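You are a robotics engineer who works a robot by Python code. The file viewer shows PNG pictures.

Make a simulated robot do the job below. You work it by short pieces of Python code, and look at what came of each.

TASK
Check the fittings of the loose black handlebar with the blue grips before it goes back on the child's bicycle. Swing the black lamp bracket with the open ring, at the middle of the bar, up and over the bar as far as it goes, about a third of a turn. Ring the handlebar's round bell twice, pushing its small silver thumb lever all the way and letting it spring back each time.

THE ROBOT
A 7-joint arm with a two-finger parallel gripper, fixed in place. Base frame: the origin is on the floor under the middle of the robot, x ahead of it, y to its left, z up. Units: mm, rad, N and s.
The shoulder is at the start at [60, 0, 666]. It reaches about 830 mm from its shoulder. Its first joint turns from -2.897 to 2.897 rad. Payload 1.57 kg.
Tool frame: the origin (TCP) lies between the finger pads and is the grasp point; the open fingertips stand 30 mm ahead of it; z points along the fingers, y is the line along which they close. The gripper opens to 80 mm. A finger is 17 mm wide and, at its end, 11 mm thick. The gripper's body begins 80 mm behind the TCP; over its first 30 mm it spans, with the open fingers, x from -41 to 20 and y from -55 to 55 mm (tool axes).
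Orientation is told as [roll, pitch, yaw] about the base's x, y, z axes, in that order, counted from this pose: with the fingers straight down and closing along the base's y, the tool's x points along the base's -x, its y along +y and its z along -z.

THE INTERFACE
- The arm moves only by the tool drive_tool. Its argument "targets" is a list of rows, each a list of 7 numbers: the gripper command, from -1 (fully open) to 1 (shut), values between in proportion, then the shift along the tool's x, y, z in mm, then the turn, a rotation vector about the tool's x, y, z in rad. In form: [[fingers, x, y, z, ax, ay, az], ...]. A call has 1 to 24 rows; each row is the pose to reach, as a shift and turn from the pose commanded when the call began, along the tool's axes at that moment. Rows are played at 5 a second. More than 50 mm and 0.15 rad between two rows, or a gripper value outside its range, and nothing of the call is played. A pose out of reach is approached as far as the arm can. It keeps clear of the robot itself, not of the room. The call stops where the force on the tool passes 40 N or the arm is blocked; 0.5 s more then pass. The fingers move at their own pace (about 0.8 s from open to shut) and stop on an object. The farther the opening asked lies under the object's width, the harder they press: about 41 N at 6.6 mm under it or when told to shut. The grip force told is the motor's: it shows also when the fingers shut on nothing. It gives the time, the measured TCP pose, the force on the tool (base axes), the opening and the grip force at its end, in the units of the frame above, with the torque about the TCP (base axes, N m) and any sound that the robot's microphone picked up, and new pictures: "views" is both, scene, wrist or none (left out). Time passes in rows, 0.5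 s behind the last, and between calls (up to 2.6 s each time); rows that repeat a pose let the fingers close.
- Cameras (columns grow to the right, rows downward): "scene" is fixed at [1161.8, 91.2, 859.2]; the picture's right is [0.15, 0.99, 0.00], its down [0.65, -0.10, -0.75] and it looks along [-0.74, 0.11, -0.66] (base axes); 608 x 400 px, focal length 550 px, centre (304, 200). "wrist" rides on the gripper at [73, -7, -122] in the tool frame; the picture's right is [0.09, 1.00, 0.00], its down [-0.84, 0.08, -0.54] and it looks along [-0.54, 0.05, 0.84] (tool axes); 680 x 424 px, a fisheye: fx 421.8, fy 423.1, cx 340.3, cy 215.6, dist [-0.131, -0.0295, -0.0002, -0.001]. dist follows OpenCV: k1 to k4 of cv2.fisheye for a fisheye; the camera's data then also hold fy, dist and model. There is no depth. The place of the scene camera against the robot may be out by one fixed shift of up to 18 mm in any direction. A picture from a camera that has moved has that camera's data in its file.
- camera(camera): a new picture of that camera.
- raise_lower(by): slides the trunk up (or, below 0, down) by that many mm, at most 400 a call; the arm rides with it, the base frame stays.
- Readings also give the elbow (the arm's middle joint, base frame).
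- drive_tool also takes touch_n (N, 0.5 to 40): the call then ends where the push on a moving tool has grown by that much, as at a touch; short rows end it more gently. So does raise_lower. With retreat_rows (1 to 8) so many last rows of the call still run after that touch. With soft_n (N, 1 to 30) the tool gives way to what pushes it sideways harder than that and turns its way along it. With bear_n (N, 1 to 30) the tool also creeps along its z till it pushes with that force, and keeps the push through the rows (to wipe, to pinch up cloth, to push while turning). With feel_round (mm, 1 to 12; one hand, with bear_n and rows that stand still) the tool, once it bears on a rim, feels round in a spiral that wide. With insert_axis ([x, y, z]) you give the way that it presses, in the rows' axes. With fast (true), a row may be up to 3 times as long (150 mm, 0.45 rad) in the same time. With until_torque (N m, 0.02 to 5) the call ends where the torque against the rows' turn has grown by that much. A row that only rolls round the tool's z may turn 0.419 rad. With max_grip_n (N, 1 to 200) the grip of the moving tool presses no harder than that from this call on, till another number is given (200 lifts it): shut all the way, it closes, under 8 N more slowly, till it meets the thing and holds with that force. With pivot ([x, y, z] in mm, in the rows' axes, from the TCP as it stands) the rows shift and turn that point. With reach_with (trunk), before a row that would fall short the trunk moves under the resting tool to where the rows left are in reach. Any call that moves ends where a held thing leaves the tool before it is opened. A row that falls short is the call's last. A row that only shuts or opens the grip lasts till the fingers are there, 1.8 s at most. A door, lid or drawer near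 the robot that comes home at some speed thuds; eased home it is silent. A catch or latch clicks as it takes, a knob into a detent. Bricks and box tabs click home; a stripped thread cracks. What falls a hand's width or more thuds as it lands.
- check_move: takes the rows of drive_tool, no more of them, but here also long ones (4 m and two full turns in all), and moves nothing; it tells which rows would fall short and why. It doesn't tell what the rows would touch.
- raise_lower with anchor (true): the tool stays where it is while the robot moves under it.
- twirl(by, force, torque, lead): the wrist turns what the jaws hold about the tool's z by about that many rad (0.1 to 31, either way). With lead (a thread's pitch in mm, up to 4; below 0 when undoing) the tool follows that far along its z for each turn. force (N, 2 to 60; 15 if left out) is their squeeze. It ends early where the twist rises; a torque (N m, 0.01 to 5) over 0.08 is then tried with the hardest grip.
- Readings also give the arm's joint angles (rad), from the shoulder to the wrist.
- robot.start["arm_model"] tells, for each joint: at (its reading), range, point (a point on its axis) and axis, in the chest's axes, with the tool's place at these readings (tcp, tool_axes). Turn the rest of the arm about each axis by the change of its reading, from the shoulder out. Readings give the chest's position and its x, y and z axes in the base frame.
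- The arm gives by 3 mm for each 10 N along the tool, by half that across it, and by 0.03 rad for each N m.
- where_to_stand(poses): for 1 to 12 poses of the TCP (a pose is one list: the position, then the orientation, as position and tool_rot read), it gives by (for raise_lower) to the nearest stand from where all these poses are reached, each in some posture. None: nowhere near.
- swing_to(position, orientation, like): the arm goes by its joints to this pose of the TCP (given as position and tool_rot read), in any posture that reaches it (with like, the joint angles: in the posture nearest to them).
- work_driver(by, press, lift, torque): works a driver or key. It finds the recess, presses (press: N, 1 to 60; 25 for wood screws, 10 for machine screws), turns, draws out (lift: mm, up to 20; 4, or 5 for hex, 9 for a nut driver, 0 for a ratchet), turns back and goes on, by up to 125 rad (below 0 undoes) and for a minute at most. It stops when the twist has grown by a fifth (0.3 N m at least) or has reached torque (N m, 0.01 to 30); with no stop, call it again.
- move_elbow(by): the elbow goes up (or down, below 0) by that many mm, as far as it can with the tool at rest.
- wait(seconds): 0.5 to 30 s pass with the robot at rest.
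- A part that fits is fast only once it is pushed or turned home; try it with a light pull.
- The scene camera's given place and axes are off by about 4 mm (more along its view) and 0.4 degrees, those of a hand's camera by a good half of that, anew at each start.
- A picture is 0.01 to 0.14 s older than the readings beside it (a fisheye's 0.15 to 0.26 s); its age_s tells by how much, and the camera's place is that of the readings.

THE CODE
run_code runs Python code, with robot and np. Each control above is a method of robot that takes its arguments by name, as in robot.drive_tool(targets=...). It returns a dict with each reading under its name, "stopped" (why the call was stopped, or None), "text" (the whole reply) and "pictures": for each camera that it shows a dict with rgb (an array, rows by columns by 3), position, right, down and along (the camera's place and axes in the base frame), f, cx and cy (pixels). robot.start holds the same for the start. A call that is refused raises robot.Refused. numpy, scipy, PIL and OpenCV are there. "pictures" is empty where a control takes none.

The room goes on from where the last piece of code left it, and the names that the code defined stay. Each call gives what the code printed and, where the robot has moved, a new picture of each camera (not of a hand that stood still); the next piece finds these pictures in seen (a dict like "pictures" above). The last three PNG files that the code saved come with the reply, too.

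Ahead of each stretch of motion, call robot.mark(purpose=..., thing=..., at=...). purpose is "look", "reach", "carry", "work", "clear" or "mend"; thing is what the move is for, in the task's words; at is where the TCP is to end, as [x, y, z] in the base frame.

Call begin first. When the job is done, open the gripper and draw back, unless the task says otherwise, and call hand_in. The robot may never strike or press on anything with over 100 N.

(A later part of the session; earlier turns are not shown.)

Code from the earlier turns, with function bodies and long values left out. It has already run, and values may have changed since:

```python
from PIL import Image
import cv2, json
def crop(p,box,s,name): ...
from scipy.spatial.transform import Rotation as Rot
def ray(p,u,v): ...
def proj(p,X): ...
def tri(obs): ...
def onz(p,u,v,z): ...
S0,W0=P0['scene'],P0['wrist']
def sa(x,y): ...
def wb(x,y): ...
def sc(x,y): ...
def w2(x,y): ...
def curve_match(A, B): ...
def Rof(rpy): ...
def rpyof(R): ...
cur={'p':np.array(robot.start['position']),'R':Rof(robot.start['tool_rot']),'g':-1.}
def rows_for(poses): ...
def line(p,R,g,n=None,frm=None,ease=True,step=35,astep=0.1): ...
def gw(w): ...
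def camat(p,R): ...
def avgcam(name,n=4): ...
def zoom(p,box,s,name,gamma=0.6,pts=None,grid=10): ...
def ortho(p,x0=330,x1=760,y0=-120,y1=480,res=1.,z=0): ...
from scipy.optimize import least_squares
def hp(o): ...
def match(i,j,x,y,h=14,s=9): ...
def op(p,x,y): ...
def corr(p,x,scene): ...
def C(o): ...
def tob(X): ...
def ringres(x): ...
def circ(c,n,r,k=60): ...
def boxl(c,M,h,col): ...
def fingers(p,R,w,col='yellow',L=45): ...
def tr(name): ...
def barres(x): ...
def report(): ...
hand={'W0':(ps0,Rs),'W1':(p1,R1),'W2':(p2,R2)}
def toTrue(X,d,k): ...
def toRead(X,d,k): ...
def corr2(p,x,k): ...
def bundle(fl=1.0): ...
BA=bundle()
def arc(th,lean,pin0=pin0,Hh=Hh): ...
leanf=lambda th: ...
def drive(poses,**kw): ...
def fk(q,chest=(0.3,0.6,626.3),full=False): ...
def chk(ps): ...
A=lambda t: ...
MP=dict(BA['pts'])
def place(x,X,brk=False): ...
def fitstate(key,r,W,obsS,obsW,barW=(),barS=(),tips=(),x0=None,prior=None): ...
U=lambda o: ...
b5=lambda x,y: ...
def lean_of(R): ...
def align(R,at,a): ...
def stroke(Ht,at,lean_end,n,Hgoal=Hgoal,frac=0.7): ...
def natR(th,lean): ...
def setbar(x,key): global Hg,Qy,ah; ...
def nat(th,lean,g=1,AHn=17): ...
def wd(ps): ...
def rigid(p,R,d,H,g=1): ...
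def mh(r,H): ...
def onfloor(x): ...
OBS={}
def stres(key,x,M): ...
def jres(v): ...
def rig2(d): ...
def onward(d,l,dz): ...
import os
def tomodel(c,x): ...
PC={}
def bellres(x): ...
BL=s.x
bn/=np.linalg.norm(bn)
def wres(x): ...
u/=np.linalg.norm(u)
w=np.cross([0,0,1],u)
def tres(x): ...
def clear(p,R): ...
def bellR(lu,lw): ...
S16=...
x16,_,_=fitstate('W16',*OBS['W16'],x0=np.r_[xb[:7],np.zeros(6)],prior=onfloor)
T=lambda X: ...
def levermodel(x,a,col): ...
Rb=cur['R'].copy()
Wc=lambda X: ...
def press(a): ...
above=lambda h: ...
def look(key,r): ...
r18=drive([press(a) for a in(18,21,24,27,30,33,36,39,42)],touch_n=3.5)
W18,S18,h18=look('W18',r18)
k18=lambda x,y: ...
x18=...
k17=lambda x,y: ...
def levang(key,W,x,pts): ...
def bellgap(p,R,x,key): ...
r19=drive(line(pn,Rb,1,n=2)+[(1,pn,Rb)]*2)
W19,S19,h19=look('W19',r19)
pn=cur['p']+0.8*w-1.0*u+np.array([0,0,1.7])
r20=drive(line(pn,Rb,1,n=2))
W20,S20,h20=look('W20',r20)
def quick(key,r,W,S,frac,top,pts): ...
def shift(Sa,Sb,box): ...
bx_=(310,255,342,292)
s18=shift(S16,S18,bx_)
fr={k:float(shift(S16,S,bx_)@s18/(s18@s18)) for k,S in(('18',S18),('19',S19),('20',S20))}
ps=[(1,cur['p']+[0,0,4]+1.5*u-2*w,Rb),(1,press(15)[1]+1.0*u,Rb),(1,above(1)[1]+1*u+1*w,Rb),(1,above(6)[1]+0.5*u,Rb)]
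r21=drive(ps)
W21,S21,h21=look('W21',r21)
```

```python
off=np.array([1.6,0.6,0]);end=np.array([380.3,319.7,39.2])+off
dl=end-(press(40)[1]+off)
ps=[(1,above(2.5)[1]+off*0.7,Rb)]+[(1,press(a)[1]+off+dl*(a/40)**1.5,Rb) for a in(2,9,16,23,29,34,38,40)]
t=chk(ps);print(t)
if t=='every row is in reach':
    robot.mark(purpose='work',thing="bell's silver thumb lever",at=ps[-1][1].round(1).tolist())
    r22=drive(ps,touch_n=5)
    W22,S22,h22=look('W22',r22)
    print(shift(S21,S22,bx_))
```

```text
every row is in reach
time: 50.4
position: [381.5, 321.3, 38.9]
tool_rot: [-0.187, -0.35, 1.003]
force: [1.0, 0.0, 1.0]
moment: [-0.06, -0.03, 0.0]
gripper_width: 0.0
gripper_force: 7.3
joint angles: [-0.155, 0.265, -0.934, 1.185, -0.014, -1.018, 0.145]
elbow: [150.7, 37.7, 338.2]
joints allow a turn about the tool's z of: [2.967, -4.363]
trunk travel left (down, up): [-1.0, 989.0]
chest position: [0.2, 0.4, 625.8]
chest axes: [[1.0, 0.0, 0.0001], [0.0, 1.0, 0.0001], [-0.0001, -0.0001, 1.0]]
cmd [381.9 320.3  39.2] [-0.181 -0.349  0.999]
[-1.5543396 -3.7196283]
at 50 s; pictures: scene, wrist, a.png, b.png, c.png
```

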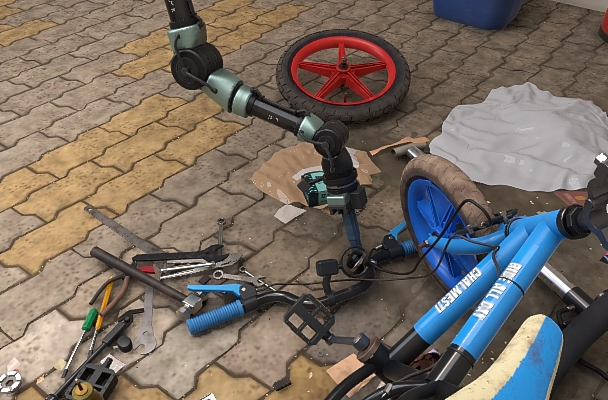

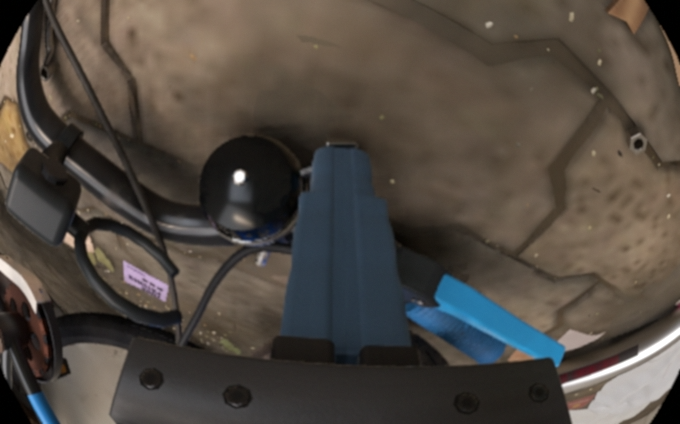

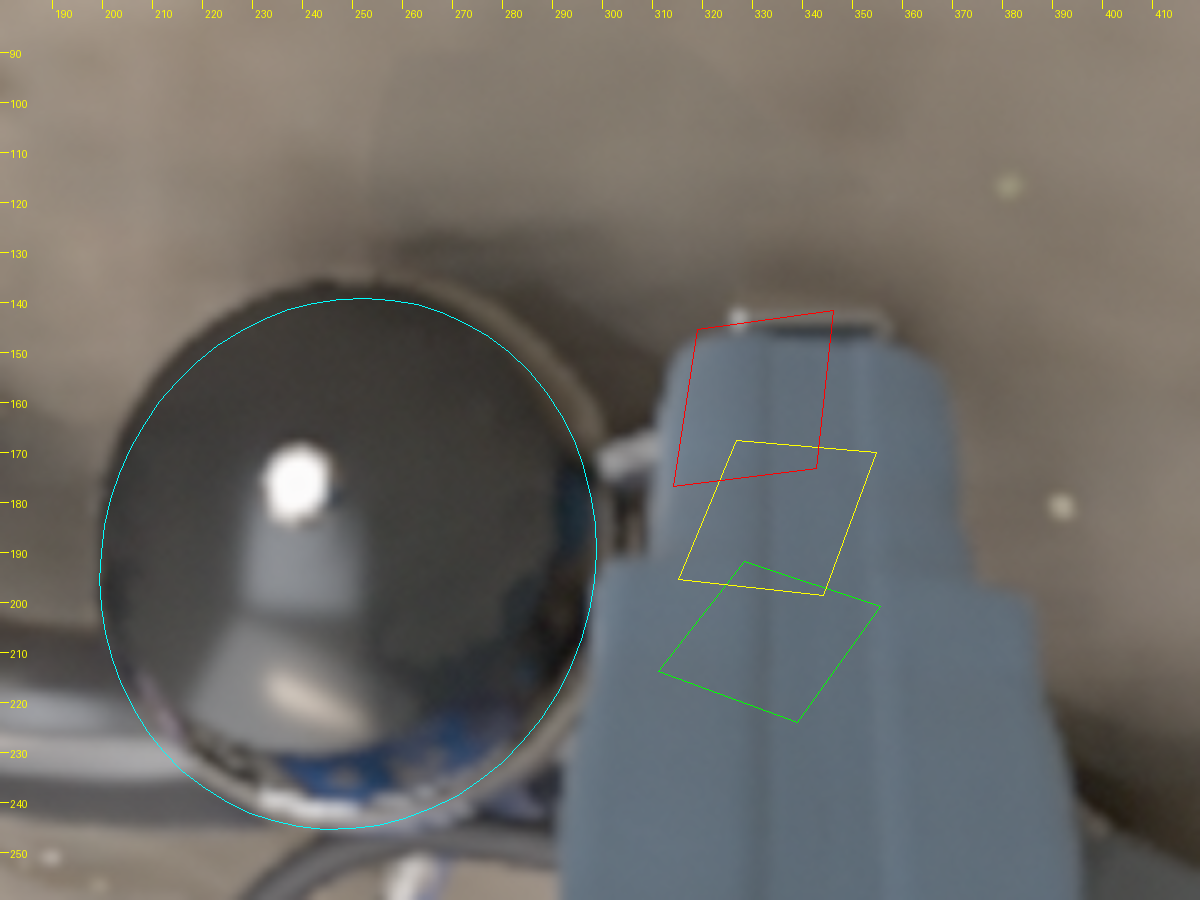

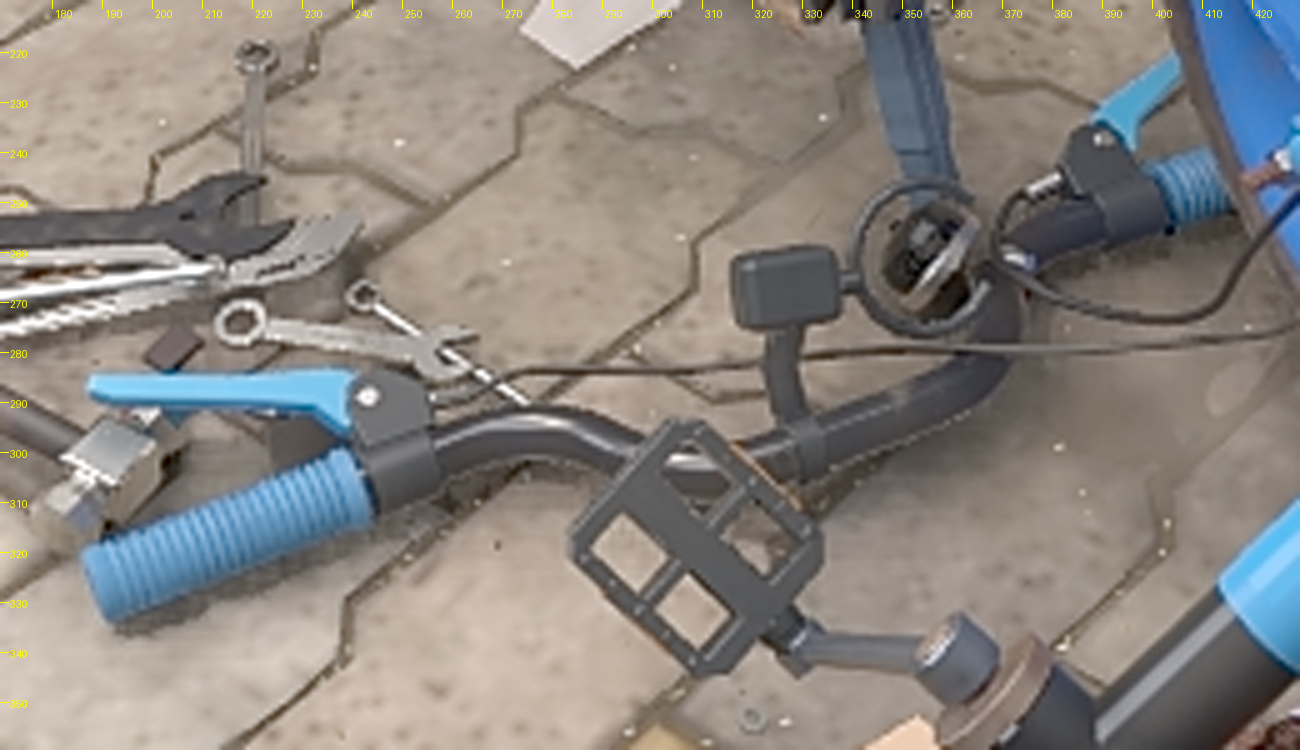

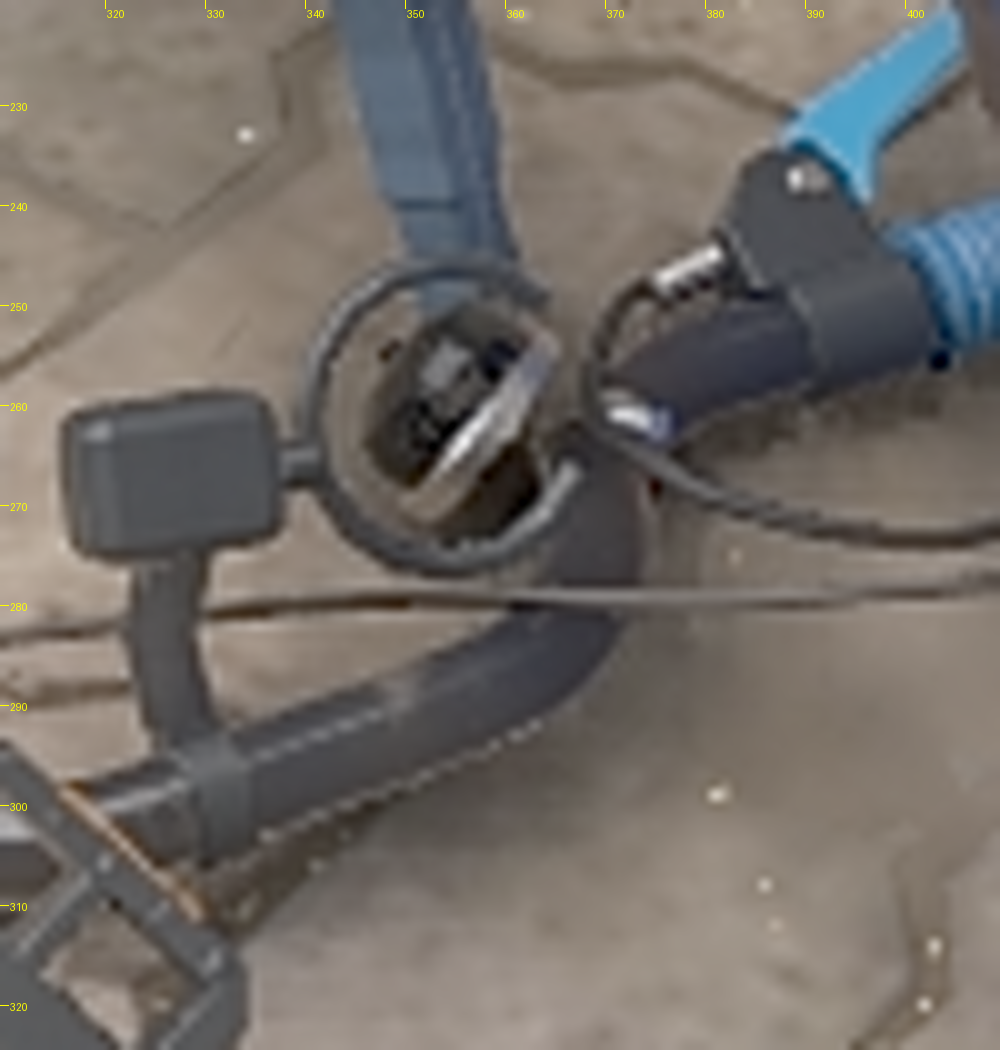

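```python
k22=lambda x,y:(S22,310+x/10-.5,220+y/10-.5)
OBS['W22']=(r22,W22,{'pivL':b5(367,396),'pivR':U(k22(805,177)),'gripL':b5(99,589),'belltop':U(k22(386,349)),'tip1':U(k22(572,463)),'tip2':U(k22(548,304)),'link':U(k22(296,464)),'clamp':U(k22(211,793))},
  {'belltop':U(h22(298,483)),'tip1':(175,272.5),'tip2':(177,323)},[],[U(k22(330,742)),U(k22(450,694))],[])
x22,_,_=fitstate('W22',*OBS['W22'],x0=x18,prior=lambda x:np.r_[onfloor(x),(x[7:10]-x16[7:10])/0.8,(x[10:]-x16[10:])/0.002,(x[6]-x18[6])/0.002])
print(levang('W22',W22,x22,{'D':h22(738,320),'A':h22(888,320),'root':h22(645,449)}))
p22,R22=hand['W22'];print(bellgap(p22,R22,x22,'W22'))
for a in(24,26,28):print(a,[place(x22,BL[:3]+Rot.from_rotvec(bn*np.radians(a)).apply(PC[k]-BL[:3]))[2].round(1) for k in 'ABCD'])
im=Image.new('RGB',(1400,1120))
for i,W in enumerate((W18,W19,W20,W22)):
    zoom(W,(270,125,370,205),7,'t.png',gamma=0.5);im.paste(Image.open('t.png'),(700*(i%2),560*(i//2)))
os.remove('t.png');im.save('a.png')
```

```text
W22 shift(r,a,z) [-8.2 -0.9  3.2] rot deg (r,a,z) [-0.1 -3.8 -5.4] hinge 121.9 +- 0.1 hand err [ 0.432  0.223  0.264 -0.004  0.012  0.002]
 res [ 0.4  0.2  0.2 -0.2  0.1  0.4  0.1  0.4 -0.  -1.2 -0.9 -0.5 -0.2 -0.1
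  0.6  0.9 -0.1 -1.2  0.6 -1.3 -2.7 -0.4 -0.8  0.6  0.4  1.1  0.2 -2.4
 -0.2 -1.2 -0.3 -1.4  0.3  0.1 -0.   0.2 -0.3  0.  -0.1]
 hinge as read [513.8 241.9  28.2] in tool [  -0.2 -149.4   40. ] [-0.635  0.767  0.089]
[('D', 34.6, 36.2), ('A', 29.8, 47.6), ('root', 27.8, 25.3)]
(np.float64(0.0), array([ -5.7, -16.5,   7. ]))
24 [np.float64(5.7), np.float64(10.6), np.float64(15.8), np.float64(11.3)]
26 [np.float64(4.5), np.float64(9.4), np.float64(15.0), np.float64(10.4)]
28 [np.float64(3.3), np.float64(8.2), np.float64(14.1), np.float64(9.5)]
at 50 s; pictures: a.png
```

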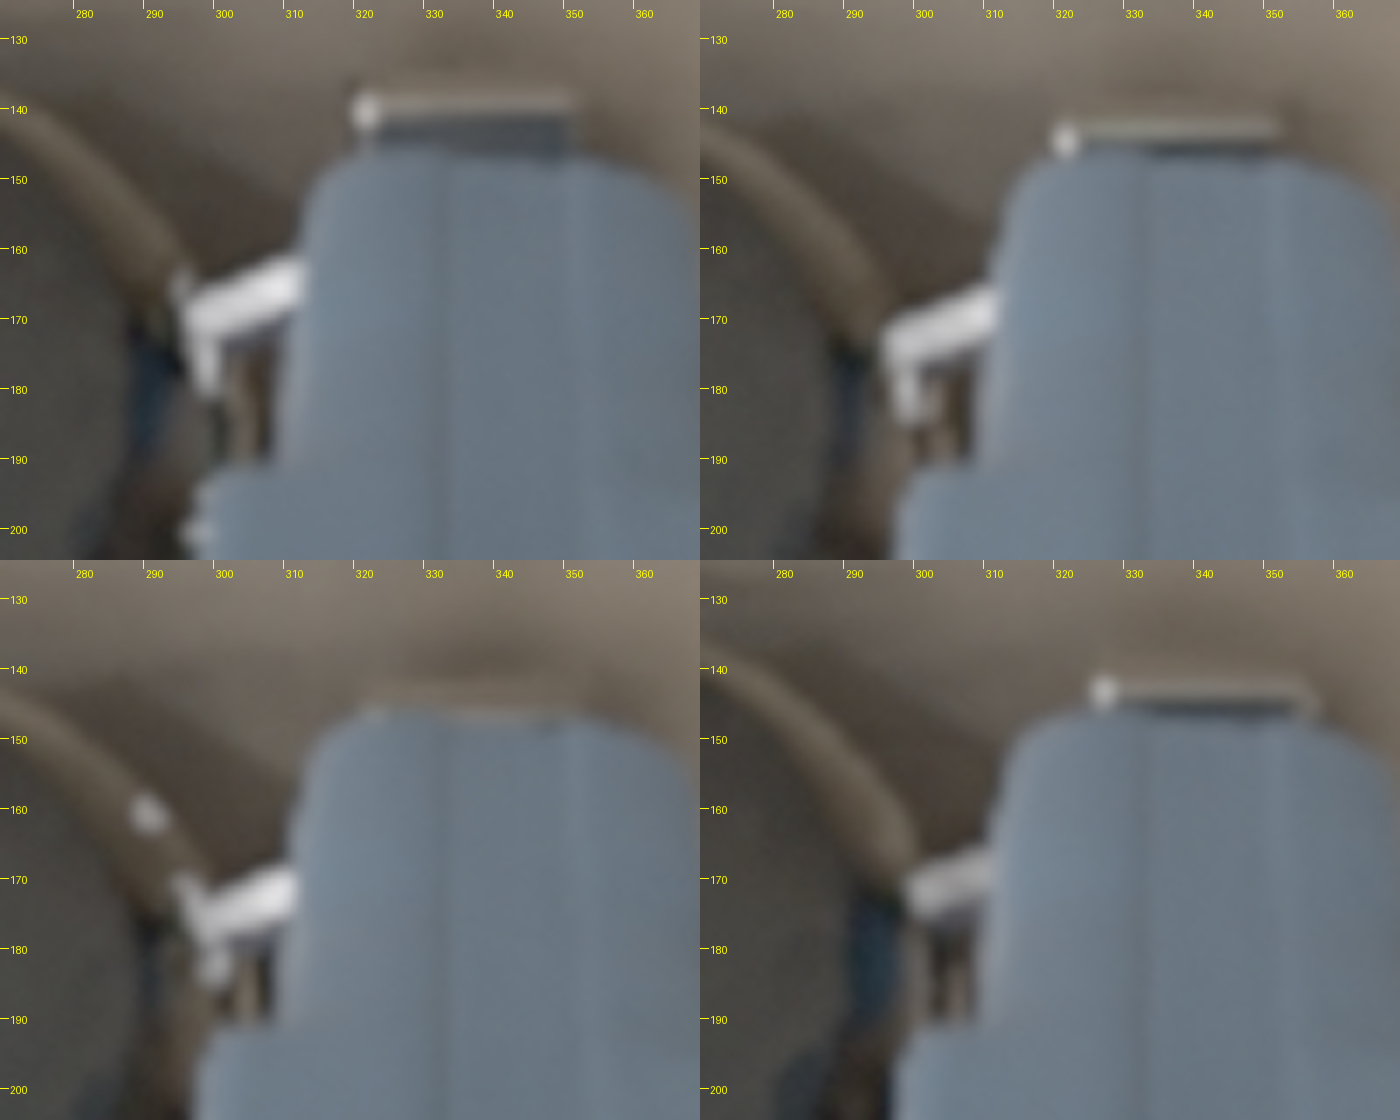

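```python
pn=cur['p']+2.2*w-2.4*u+np.array([0,0,0.5])
r23=drive(line(pn,Rb,1,n=2)+[(1,pn,Rb)]*2)
W23,S23,h23=look('W23',r23)
print(shift(S21,S23,bx_))
```

```text
time: 51.3
position: [382.3, 317.6, 39.0]
tool_rot: [-0.187, -0.35, 1.003]
force: [-0.3, 1.3, 1.8]
mean force: [-0.25, 1.39, 1.47]
moment: [0.04, -0.02, 0.04]
gripper_width: 0.0
gripper_force: 6.7
joint angles: [-0.14, 0.255, -0.932, 1.197, -0.017, -1.019, 0.127]
elbow: [150.5, 37.3, 340.2]
joints allow a turn about the tool's z of: [2.967, -4.363]
trunk travel left (down, up): [-1.0, 989.0]
chest position: [0.2, 0.4, 625.8]
chest axes: [[1.0, 0.0, 0.0001], [0.0, 1.0, 0.0001], [-0.0001, -0.0001, 1.0]]
heard: thud
cmd [382.7 317.2  39.7] [-0.181 -0.349  0.999]
[-0.73825145 -1.5546832 ]
at 51 s; pictures: scene, wrist, a.png, b.png, c.png
```

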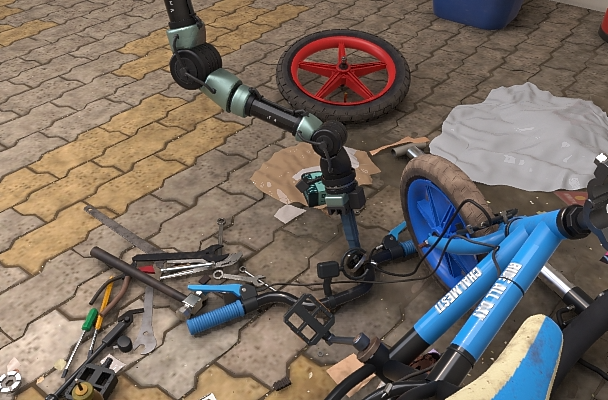

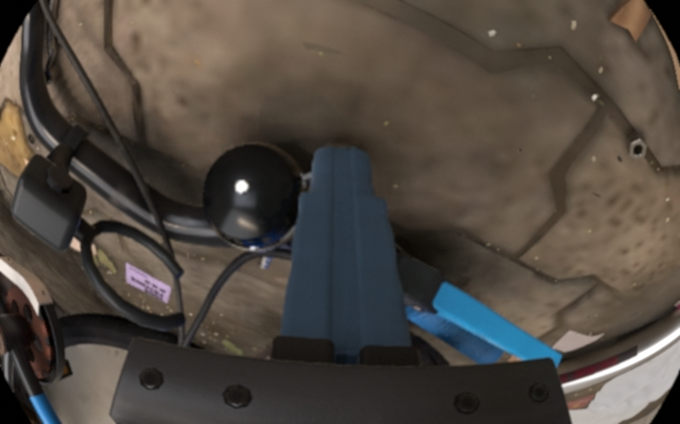

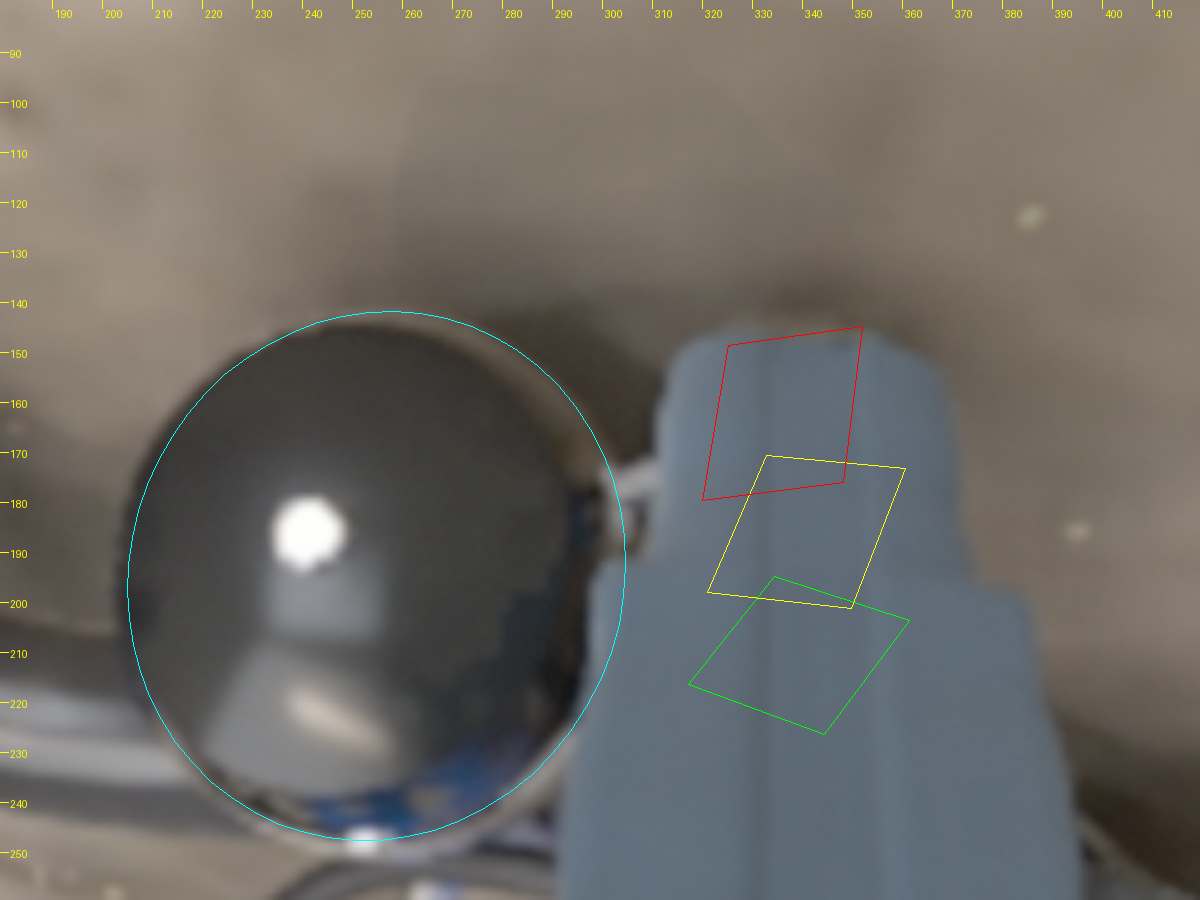

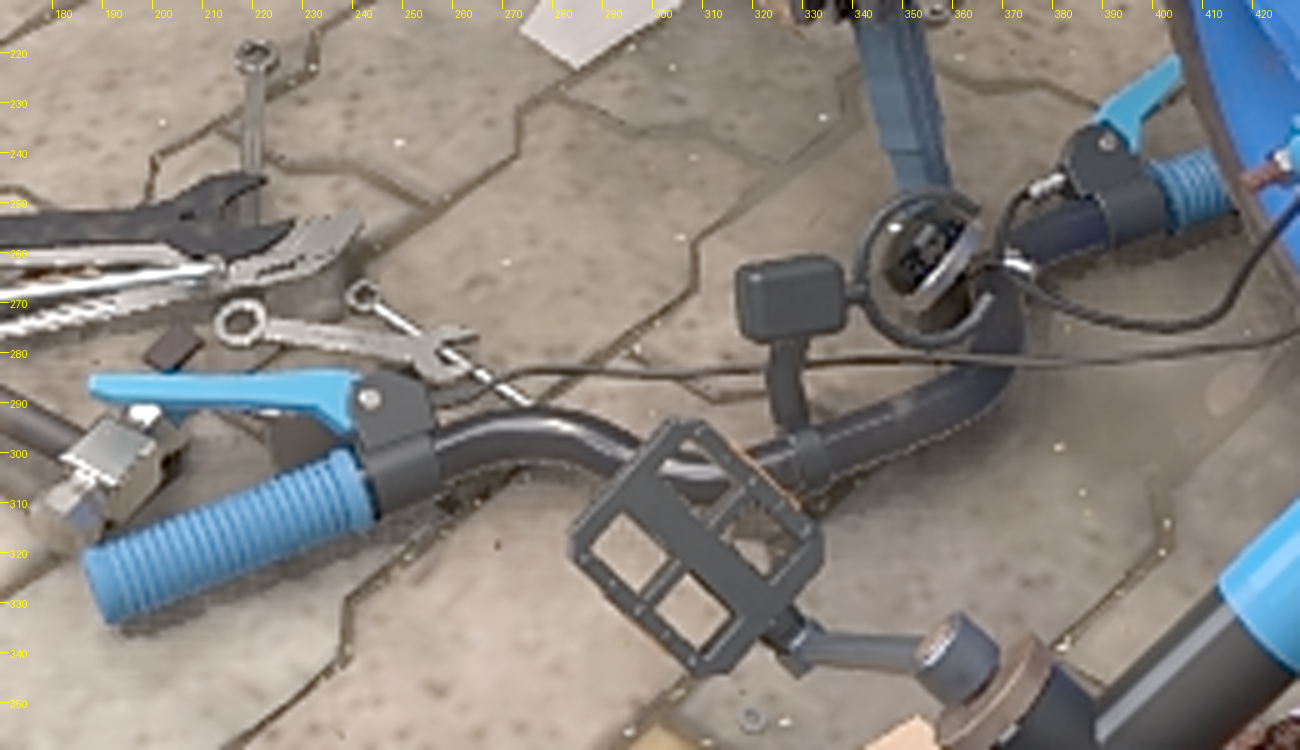

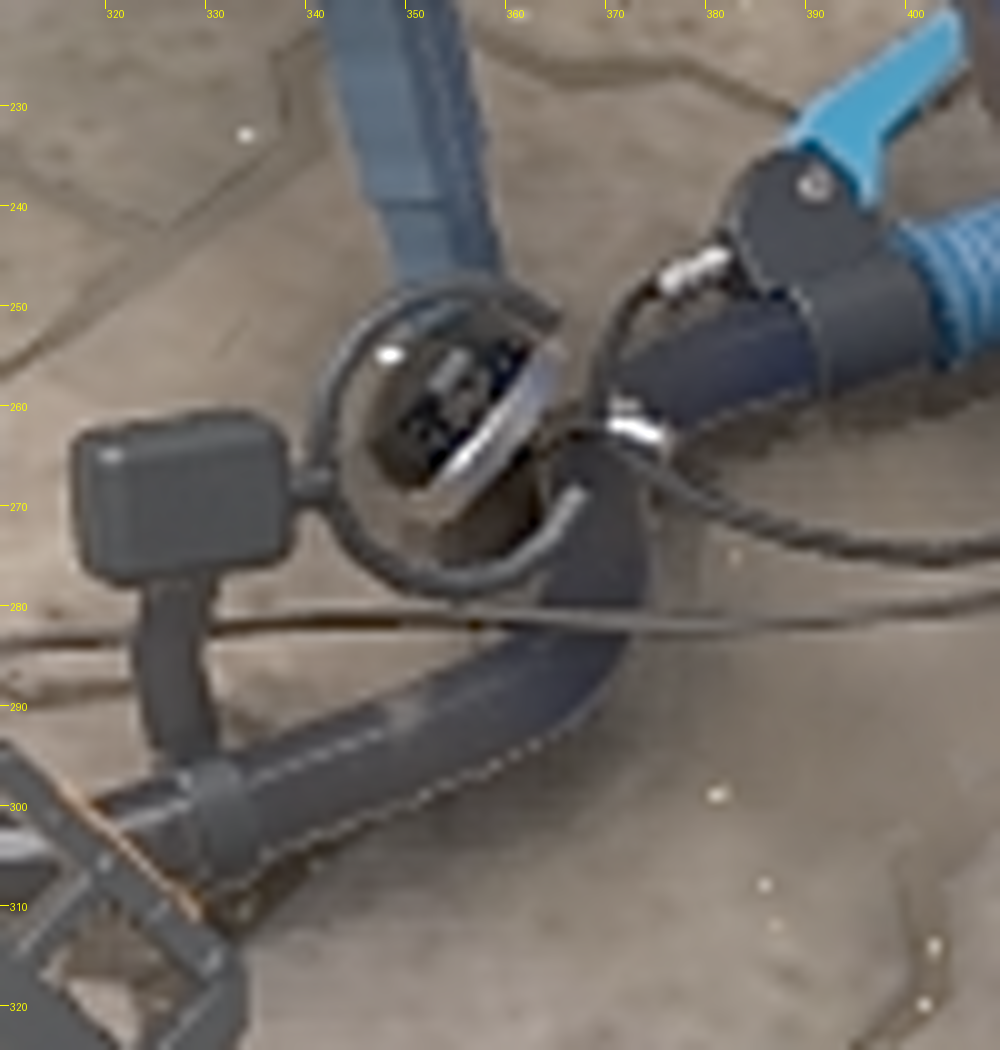

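```python
ps=[(1,cur['p']+[0,0,4]+2.5*u-2.5*w,Rb),(1,press(15)[1]+off+1.5*u,Rb),(1,above(2)[1]+off+2*u+1*w,Rb),(1,above(16)[1]+2*u+2*w,Rb)]
p0_=ps[-1][1];pe=np.array([350,295,175.])
for s_,g in((0.17,1),(0.38,0.6),(0.6,0),(0.8,-0.6),(0.94,-1),(1,-1)):
    q=p0_+(pe-p0_)*np.array([s_**1.4,s_**1.4,s_]);ps.append((g,q,Rb))
t=chk(ps);print(t)
if t=='every row is in reach':
    robot.mark(purpose='clear',thing="bell's silver thumb lever",at=pe.tolist())
    r24=drive(ps)
    W24=avgcam('wrist');S24=avgcam('scene')
    h24=zoom(W24,(80,60,440,300),3,'a.png',gamma=0.55);k24=zoom(S24,(310,220,410,325),10,'c.png')
    Image.fromarray((0.5*np.asarray(S0['rgb'],float)+0.5*S24['rgb']).astype(np.uint8)).resize((1216,800),Image.BICUBIC).save('b.png')
```

```text
every row is in reach
time: 53.7
position: [350.3, 296.1, 175.6]
tool_rot: [-0.19, -0.346, 1.005]
force: [0.7, 0.2, -0.2]
moment: [-0.02, -0.02, 0.03]
gripper_width: 80.0
gripper_force: 0.0
joint angles: [-0.007, 0.037, -0.887, 1.838, -0.126, -1.497, -0.086]
elbow: [91.3, 22.9, 324.5]
joints allow a turn about the tool's z of: [2.967, -4.712]
trunk travel left (down, up): [-1.0, 989.0]
chest position: [0.2, 0.4, 625.8]
chest axes: [[1.0, 0.0, 0.0], [0.0, 1.0, 0.0], [0.0, 0.0, 1.0]]
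cmd [350. 295. 175.] [-0.181 -0.349  0.999]
at 54 s; pictures: scene, wrist, a.png, c.png, b.png
```

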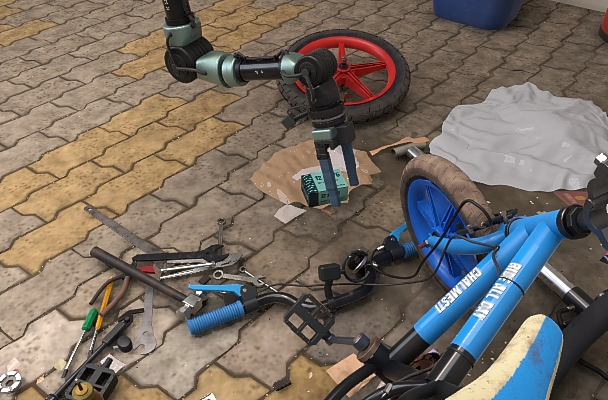

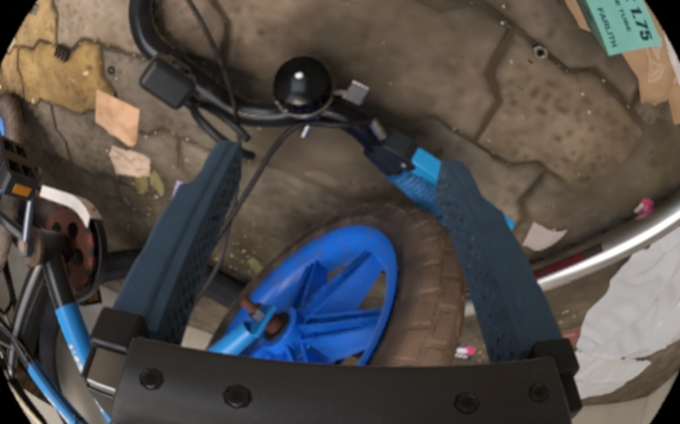

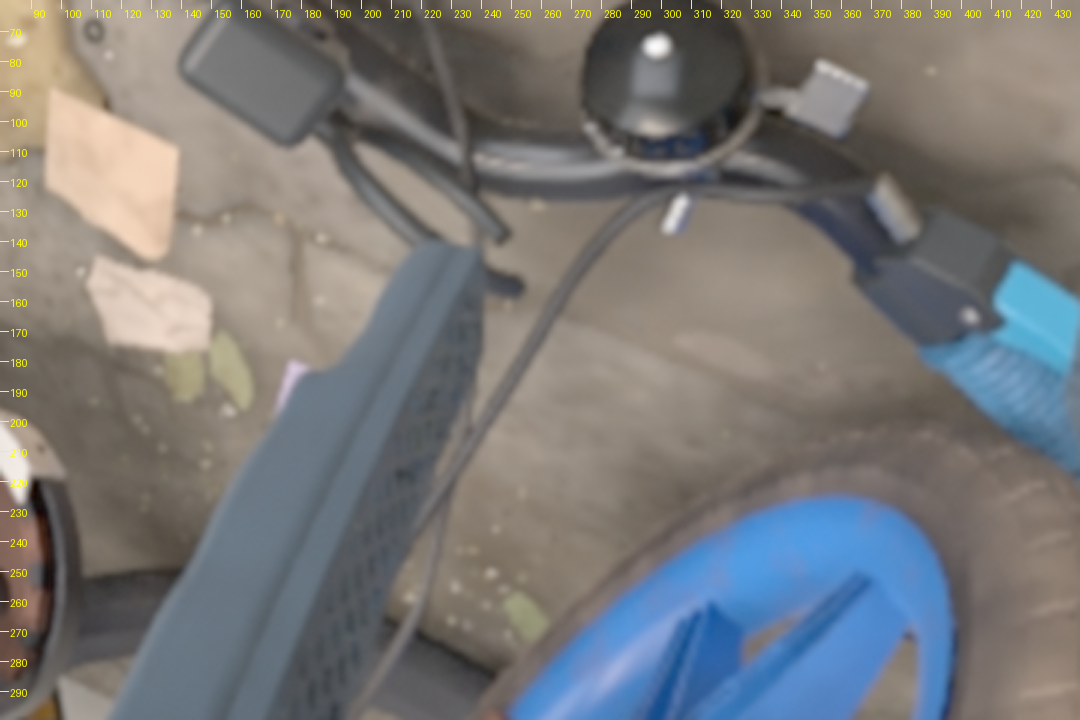

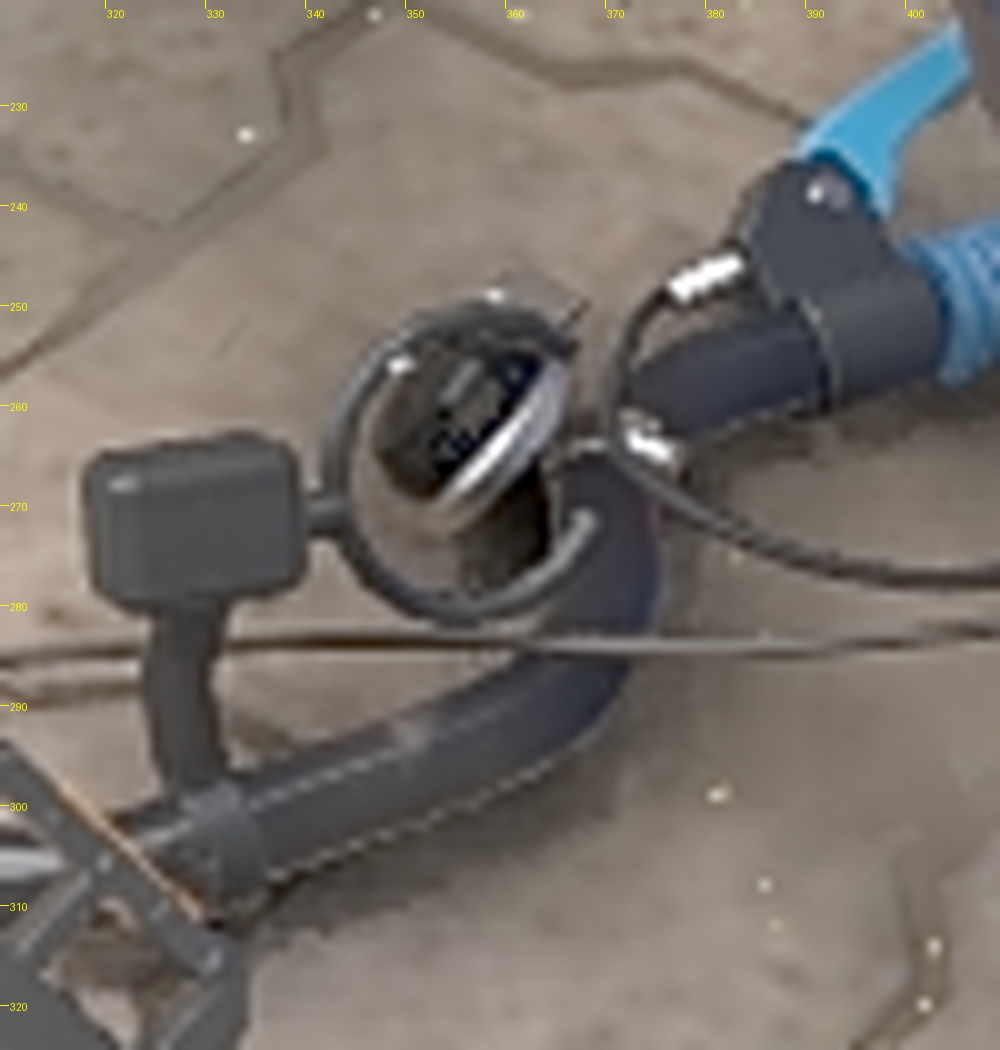

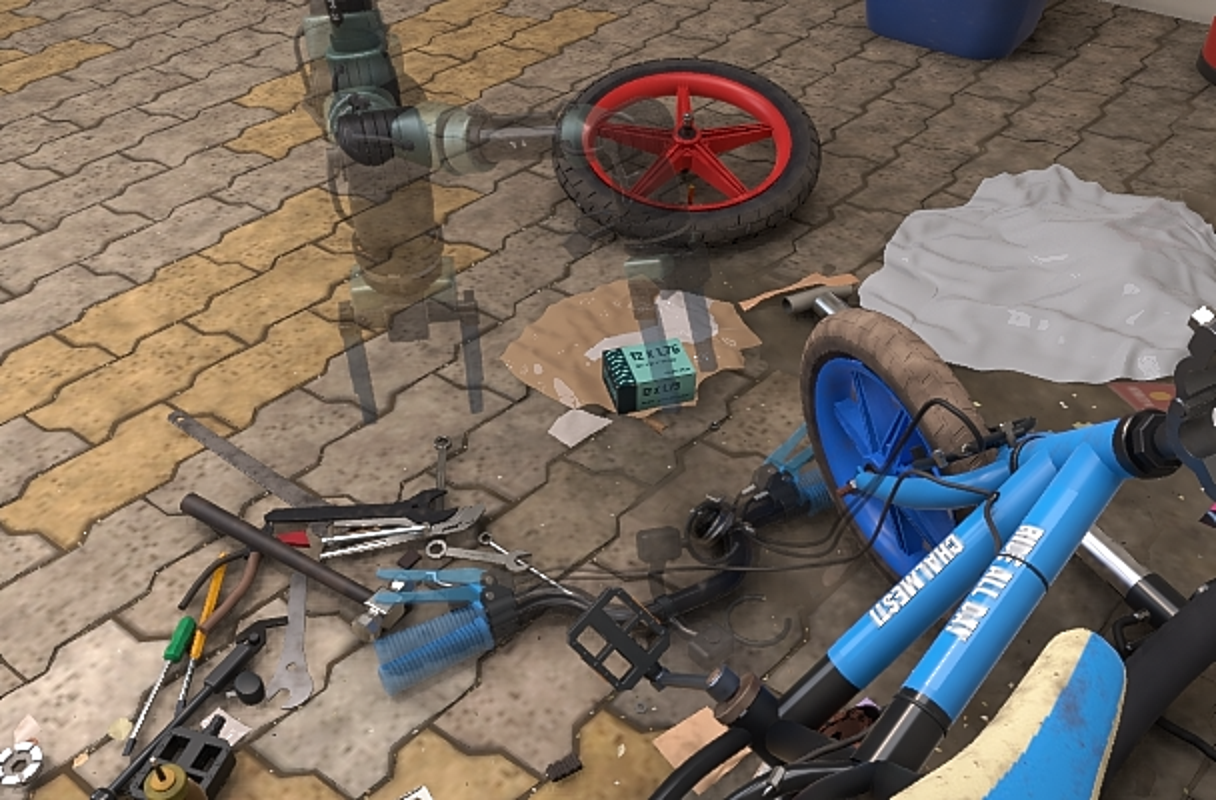

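```python
OBS['W24']=(r24,W24,{'pivL':b5(370,400)+shift(S16,S24,(236,282,260,312)),'pivR':U(k24(826,192)),'gripL':b5(101,592)+shift(S16,S24,(184,318,205,338)),'belltop':U(k24(400,365)),'tip1':U(k24(588,515)),'tip2':U(k24(576,355)),'link':U(k24(318,516)),'clamp':U(k24(224,838)),'pA':U(k24(522,268)),'pB':U(k24(587,301))},
  {'belltop':U(h24(657,46)),'pD':U(h24(819,66)),'pA':U(h24(869,89)),'pB':U(h24(842,137)),'pC':U(h24(793,113)),'screw':U(h24(673,229)),'tip1':U(h24(505,237)),'tip2':U(h24(522,288)),'pivR':U(h24(970,316))},[],[],[])
x24,_,_=fitstate('W24',*OBS['W24'],x0=x16,prior=onfloor)
for n in('clamp','pivL','pivR','gripL','belltop'):print(n,np.linalg.norm(place(x24,MP[n])-MP[n]).round(1))
```

```text
W24 shift(r,a,z) [-3.4 -2.  -3.9] rot deg (r,a,z) [-0.   2.8 -5.7] hinge 122.4 +- 0.9 hand err [ 0.657  0.411 -0.182  0.001  0.006  0.001]
 res [ 0.5  0.3 -0.2  0.4 -0.9  0.1  0.   1.   0.1 -0.1 -1.1  0.1  0.3  0.4
  1.1  1.  -0.1 -0.5  0.7 -1.2 -3.9 -0.8  0.8 -0.1 -1.3 -0.4  0.2  0.5
  0.7  0.8 -0.4 -0.3 -1.1 -0.5 -0.7  0.4  0.1 -1.1  1.6 -0.1  0.1  0.3
 -0.4  0.  -0.1 -0.5]
 hinge as read [517.9 241.7  20.5] in tool [  11.3 -137.2  190.1] [-0.639  0.763  0.095]
clamp 5.5
pivL 17.8
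pivR 17.3
gripL 30.0
belltop 8.1
at 54 s; pictures: none, as the robot has not moved
```

Request:
hand_in()

```text
Handed in.
```

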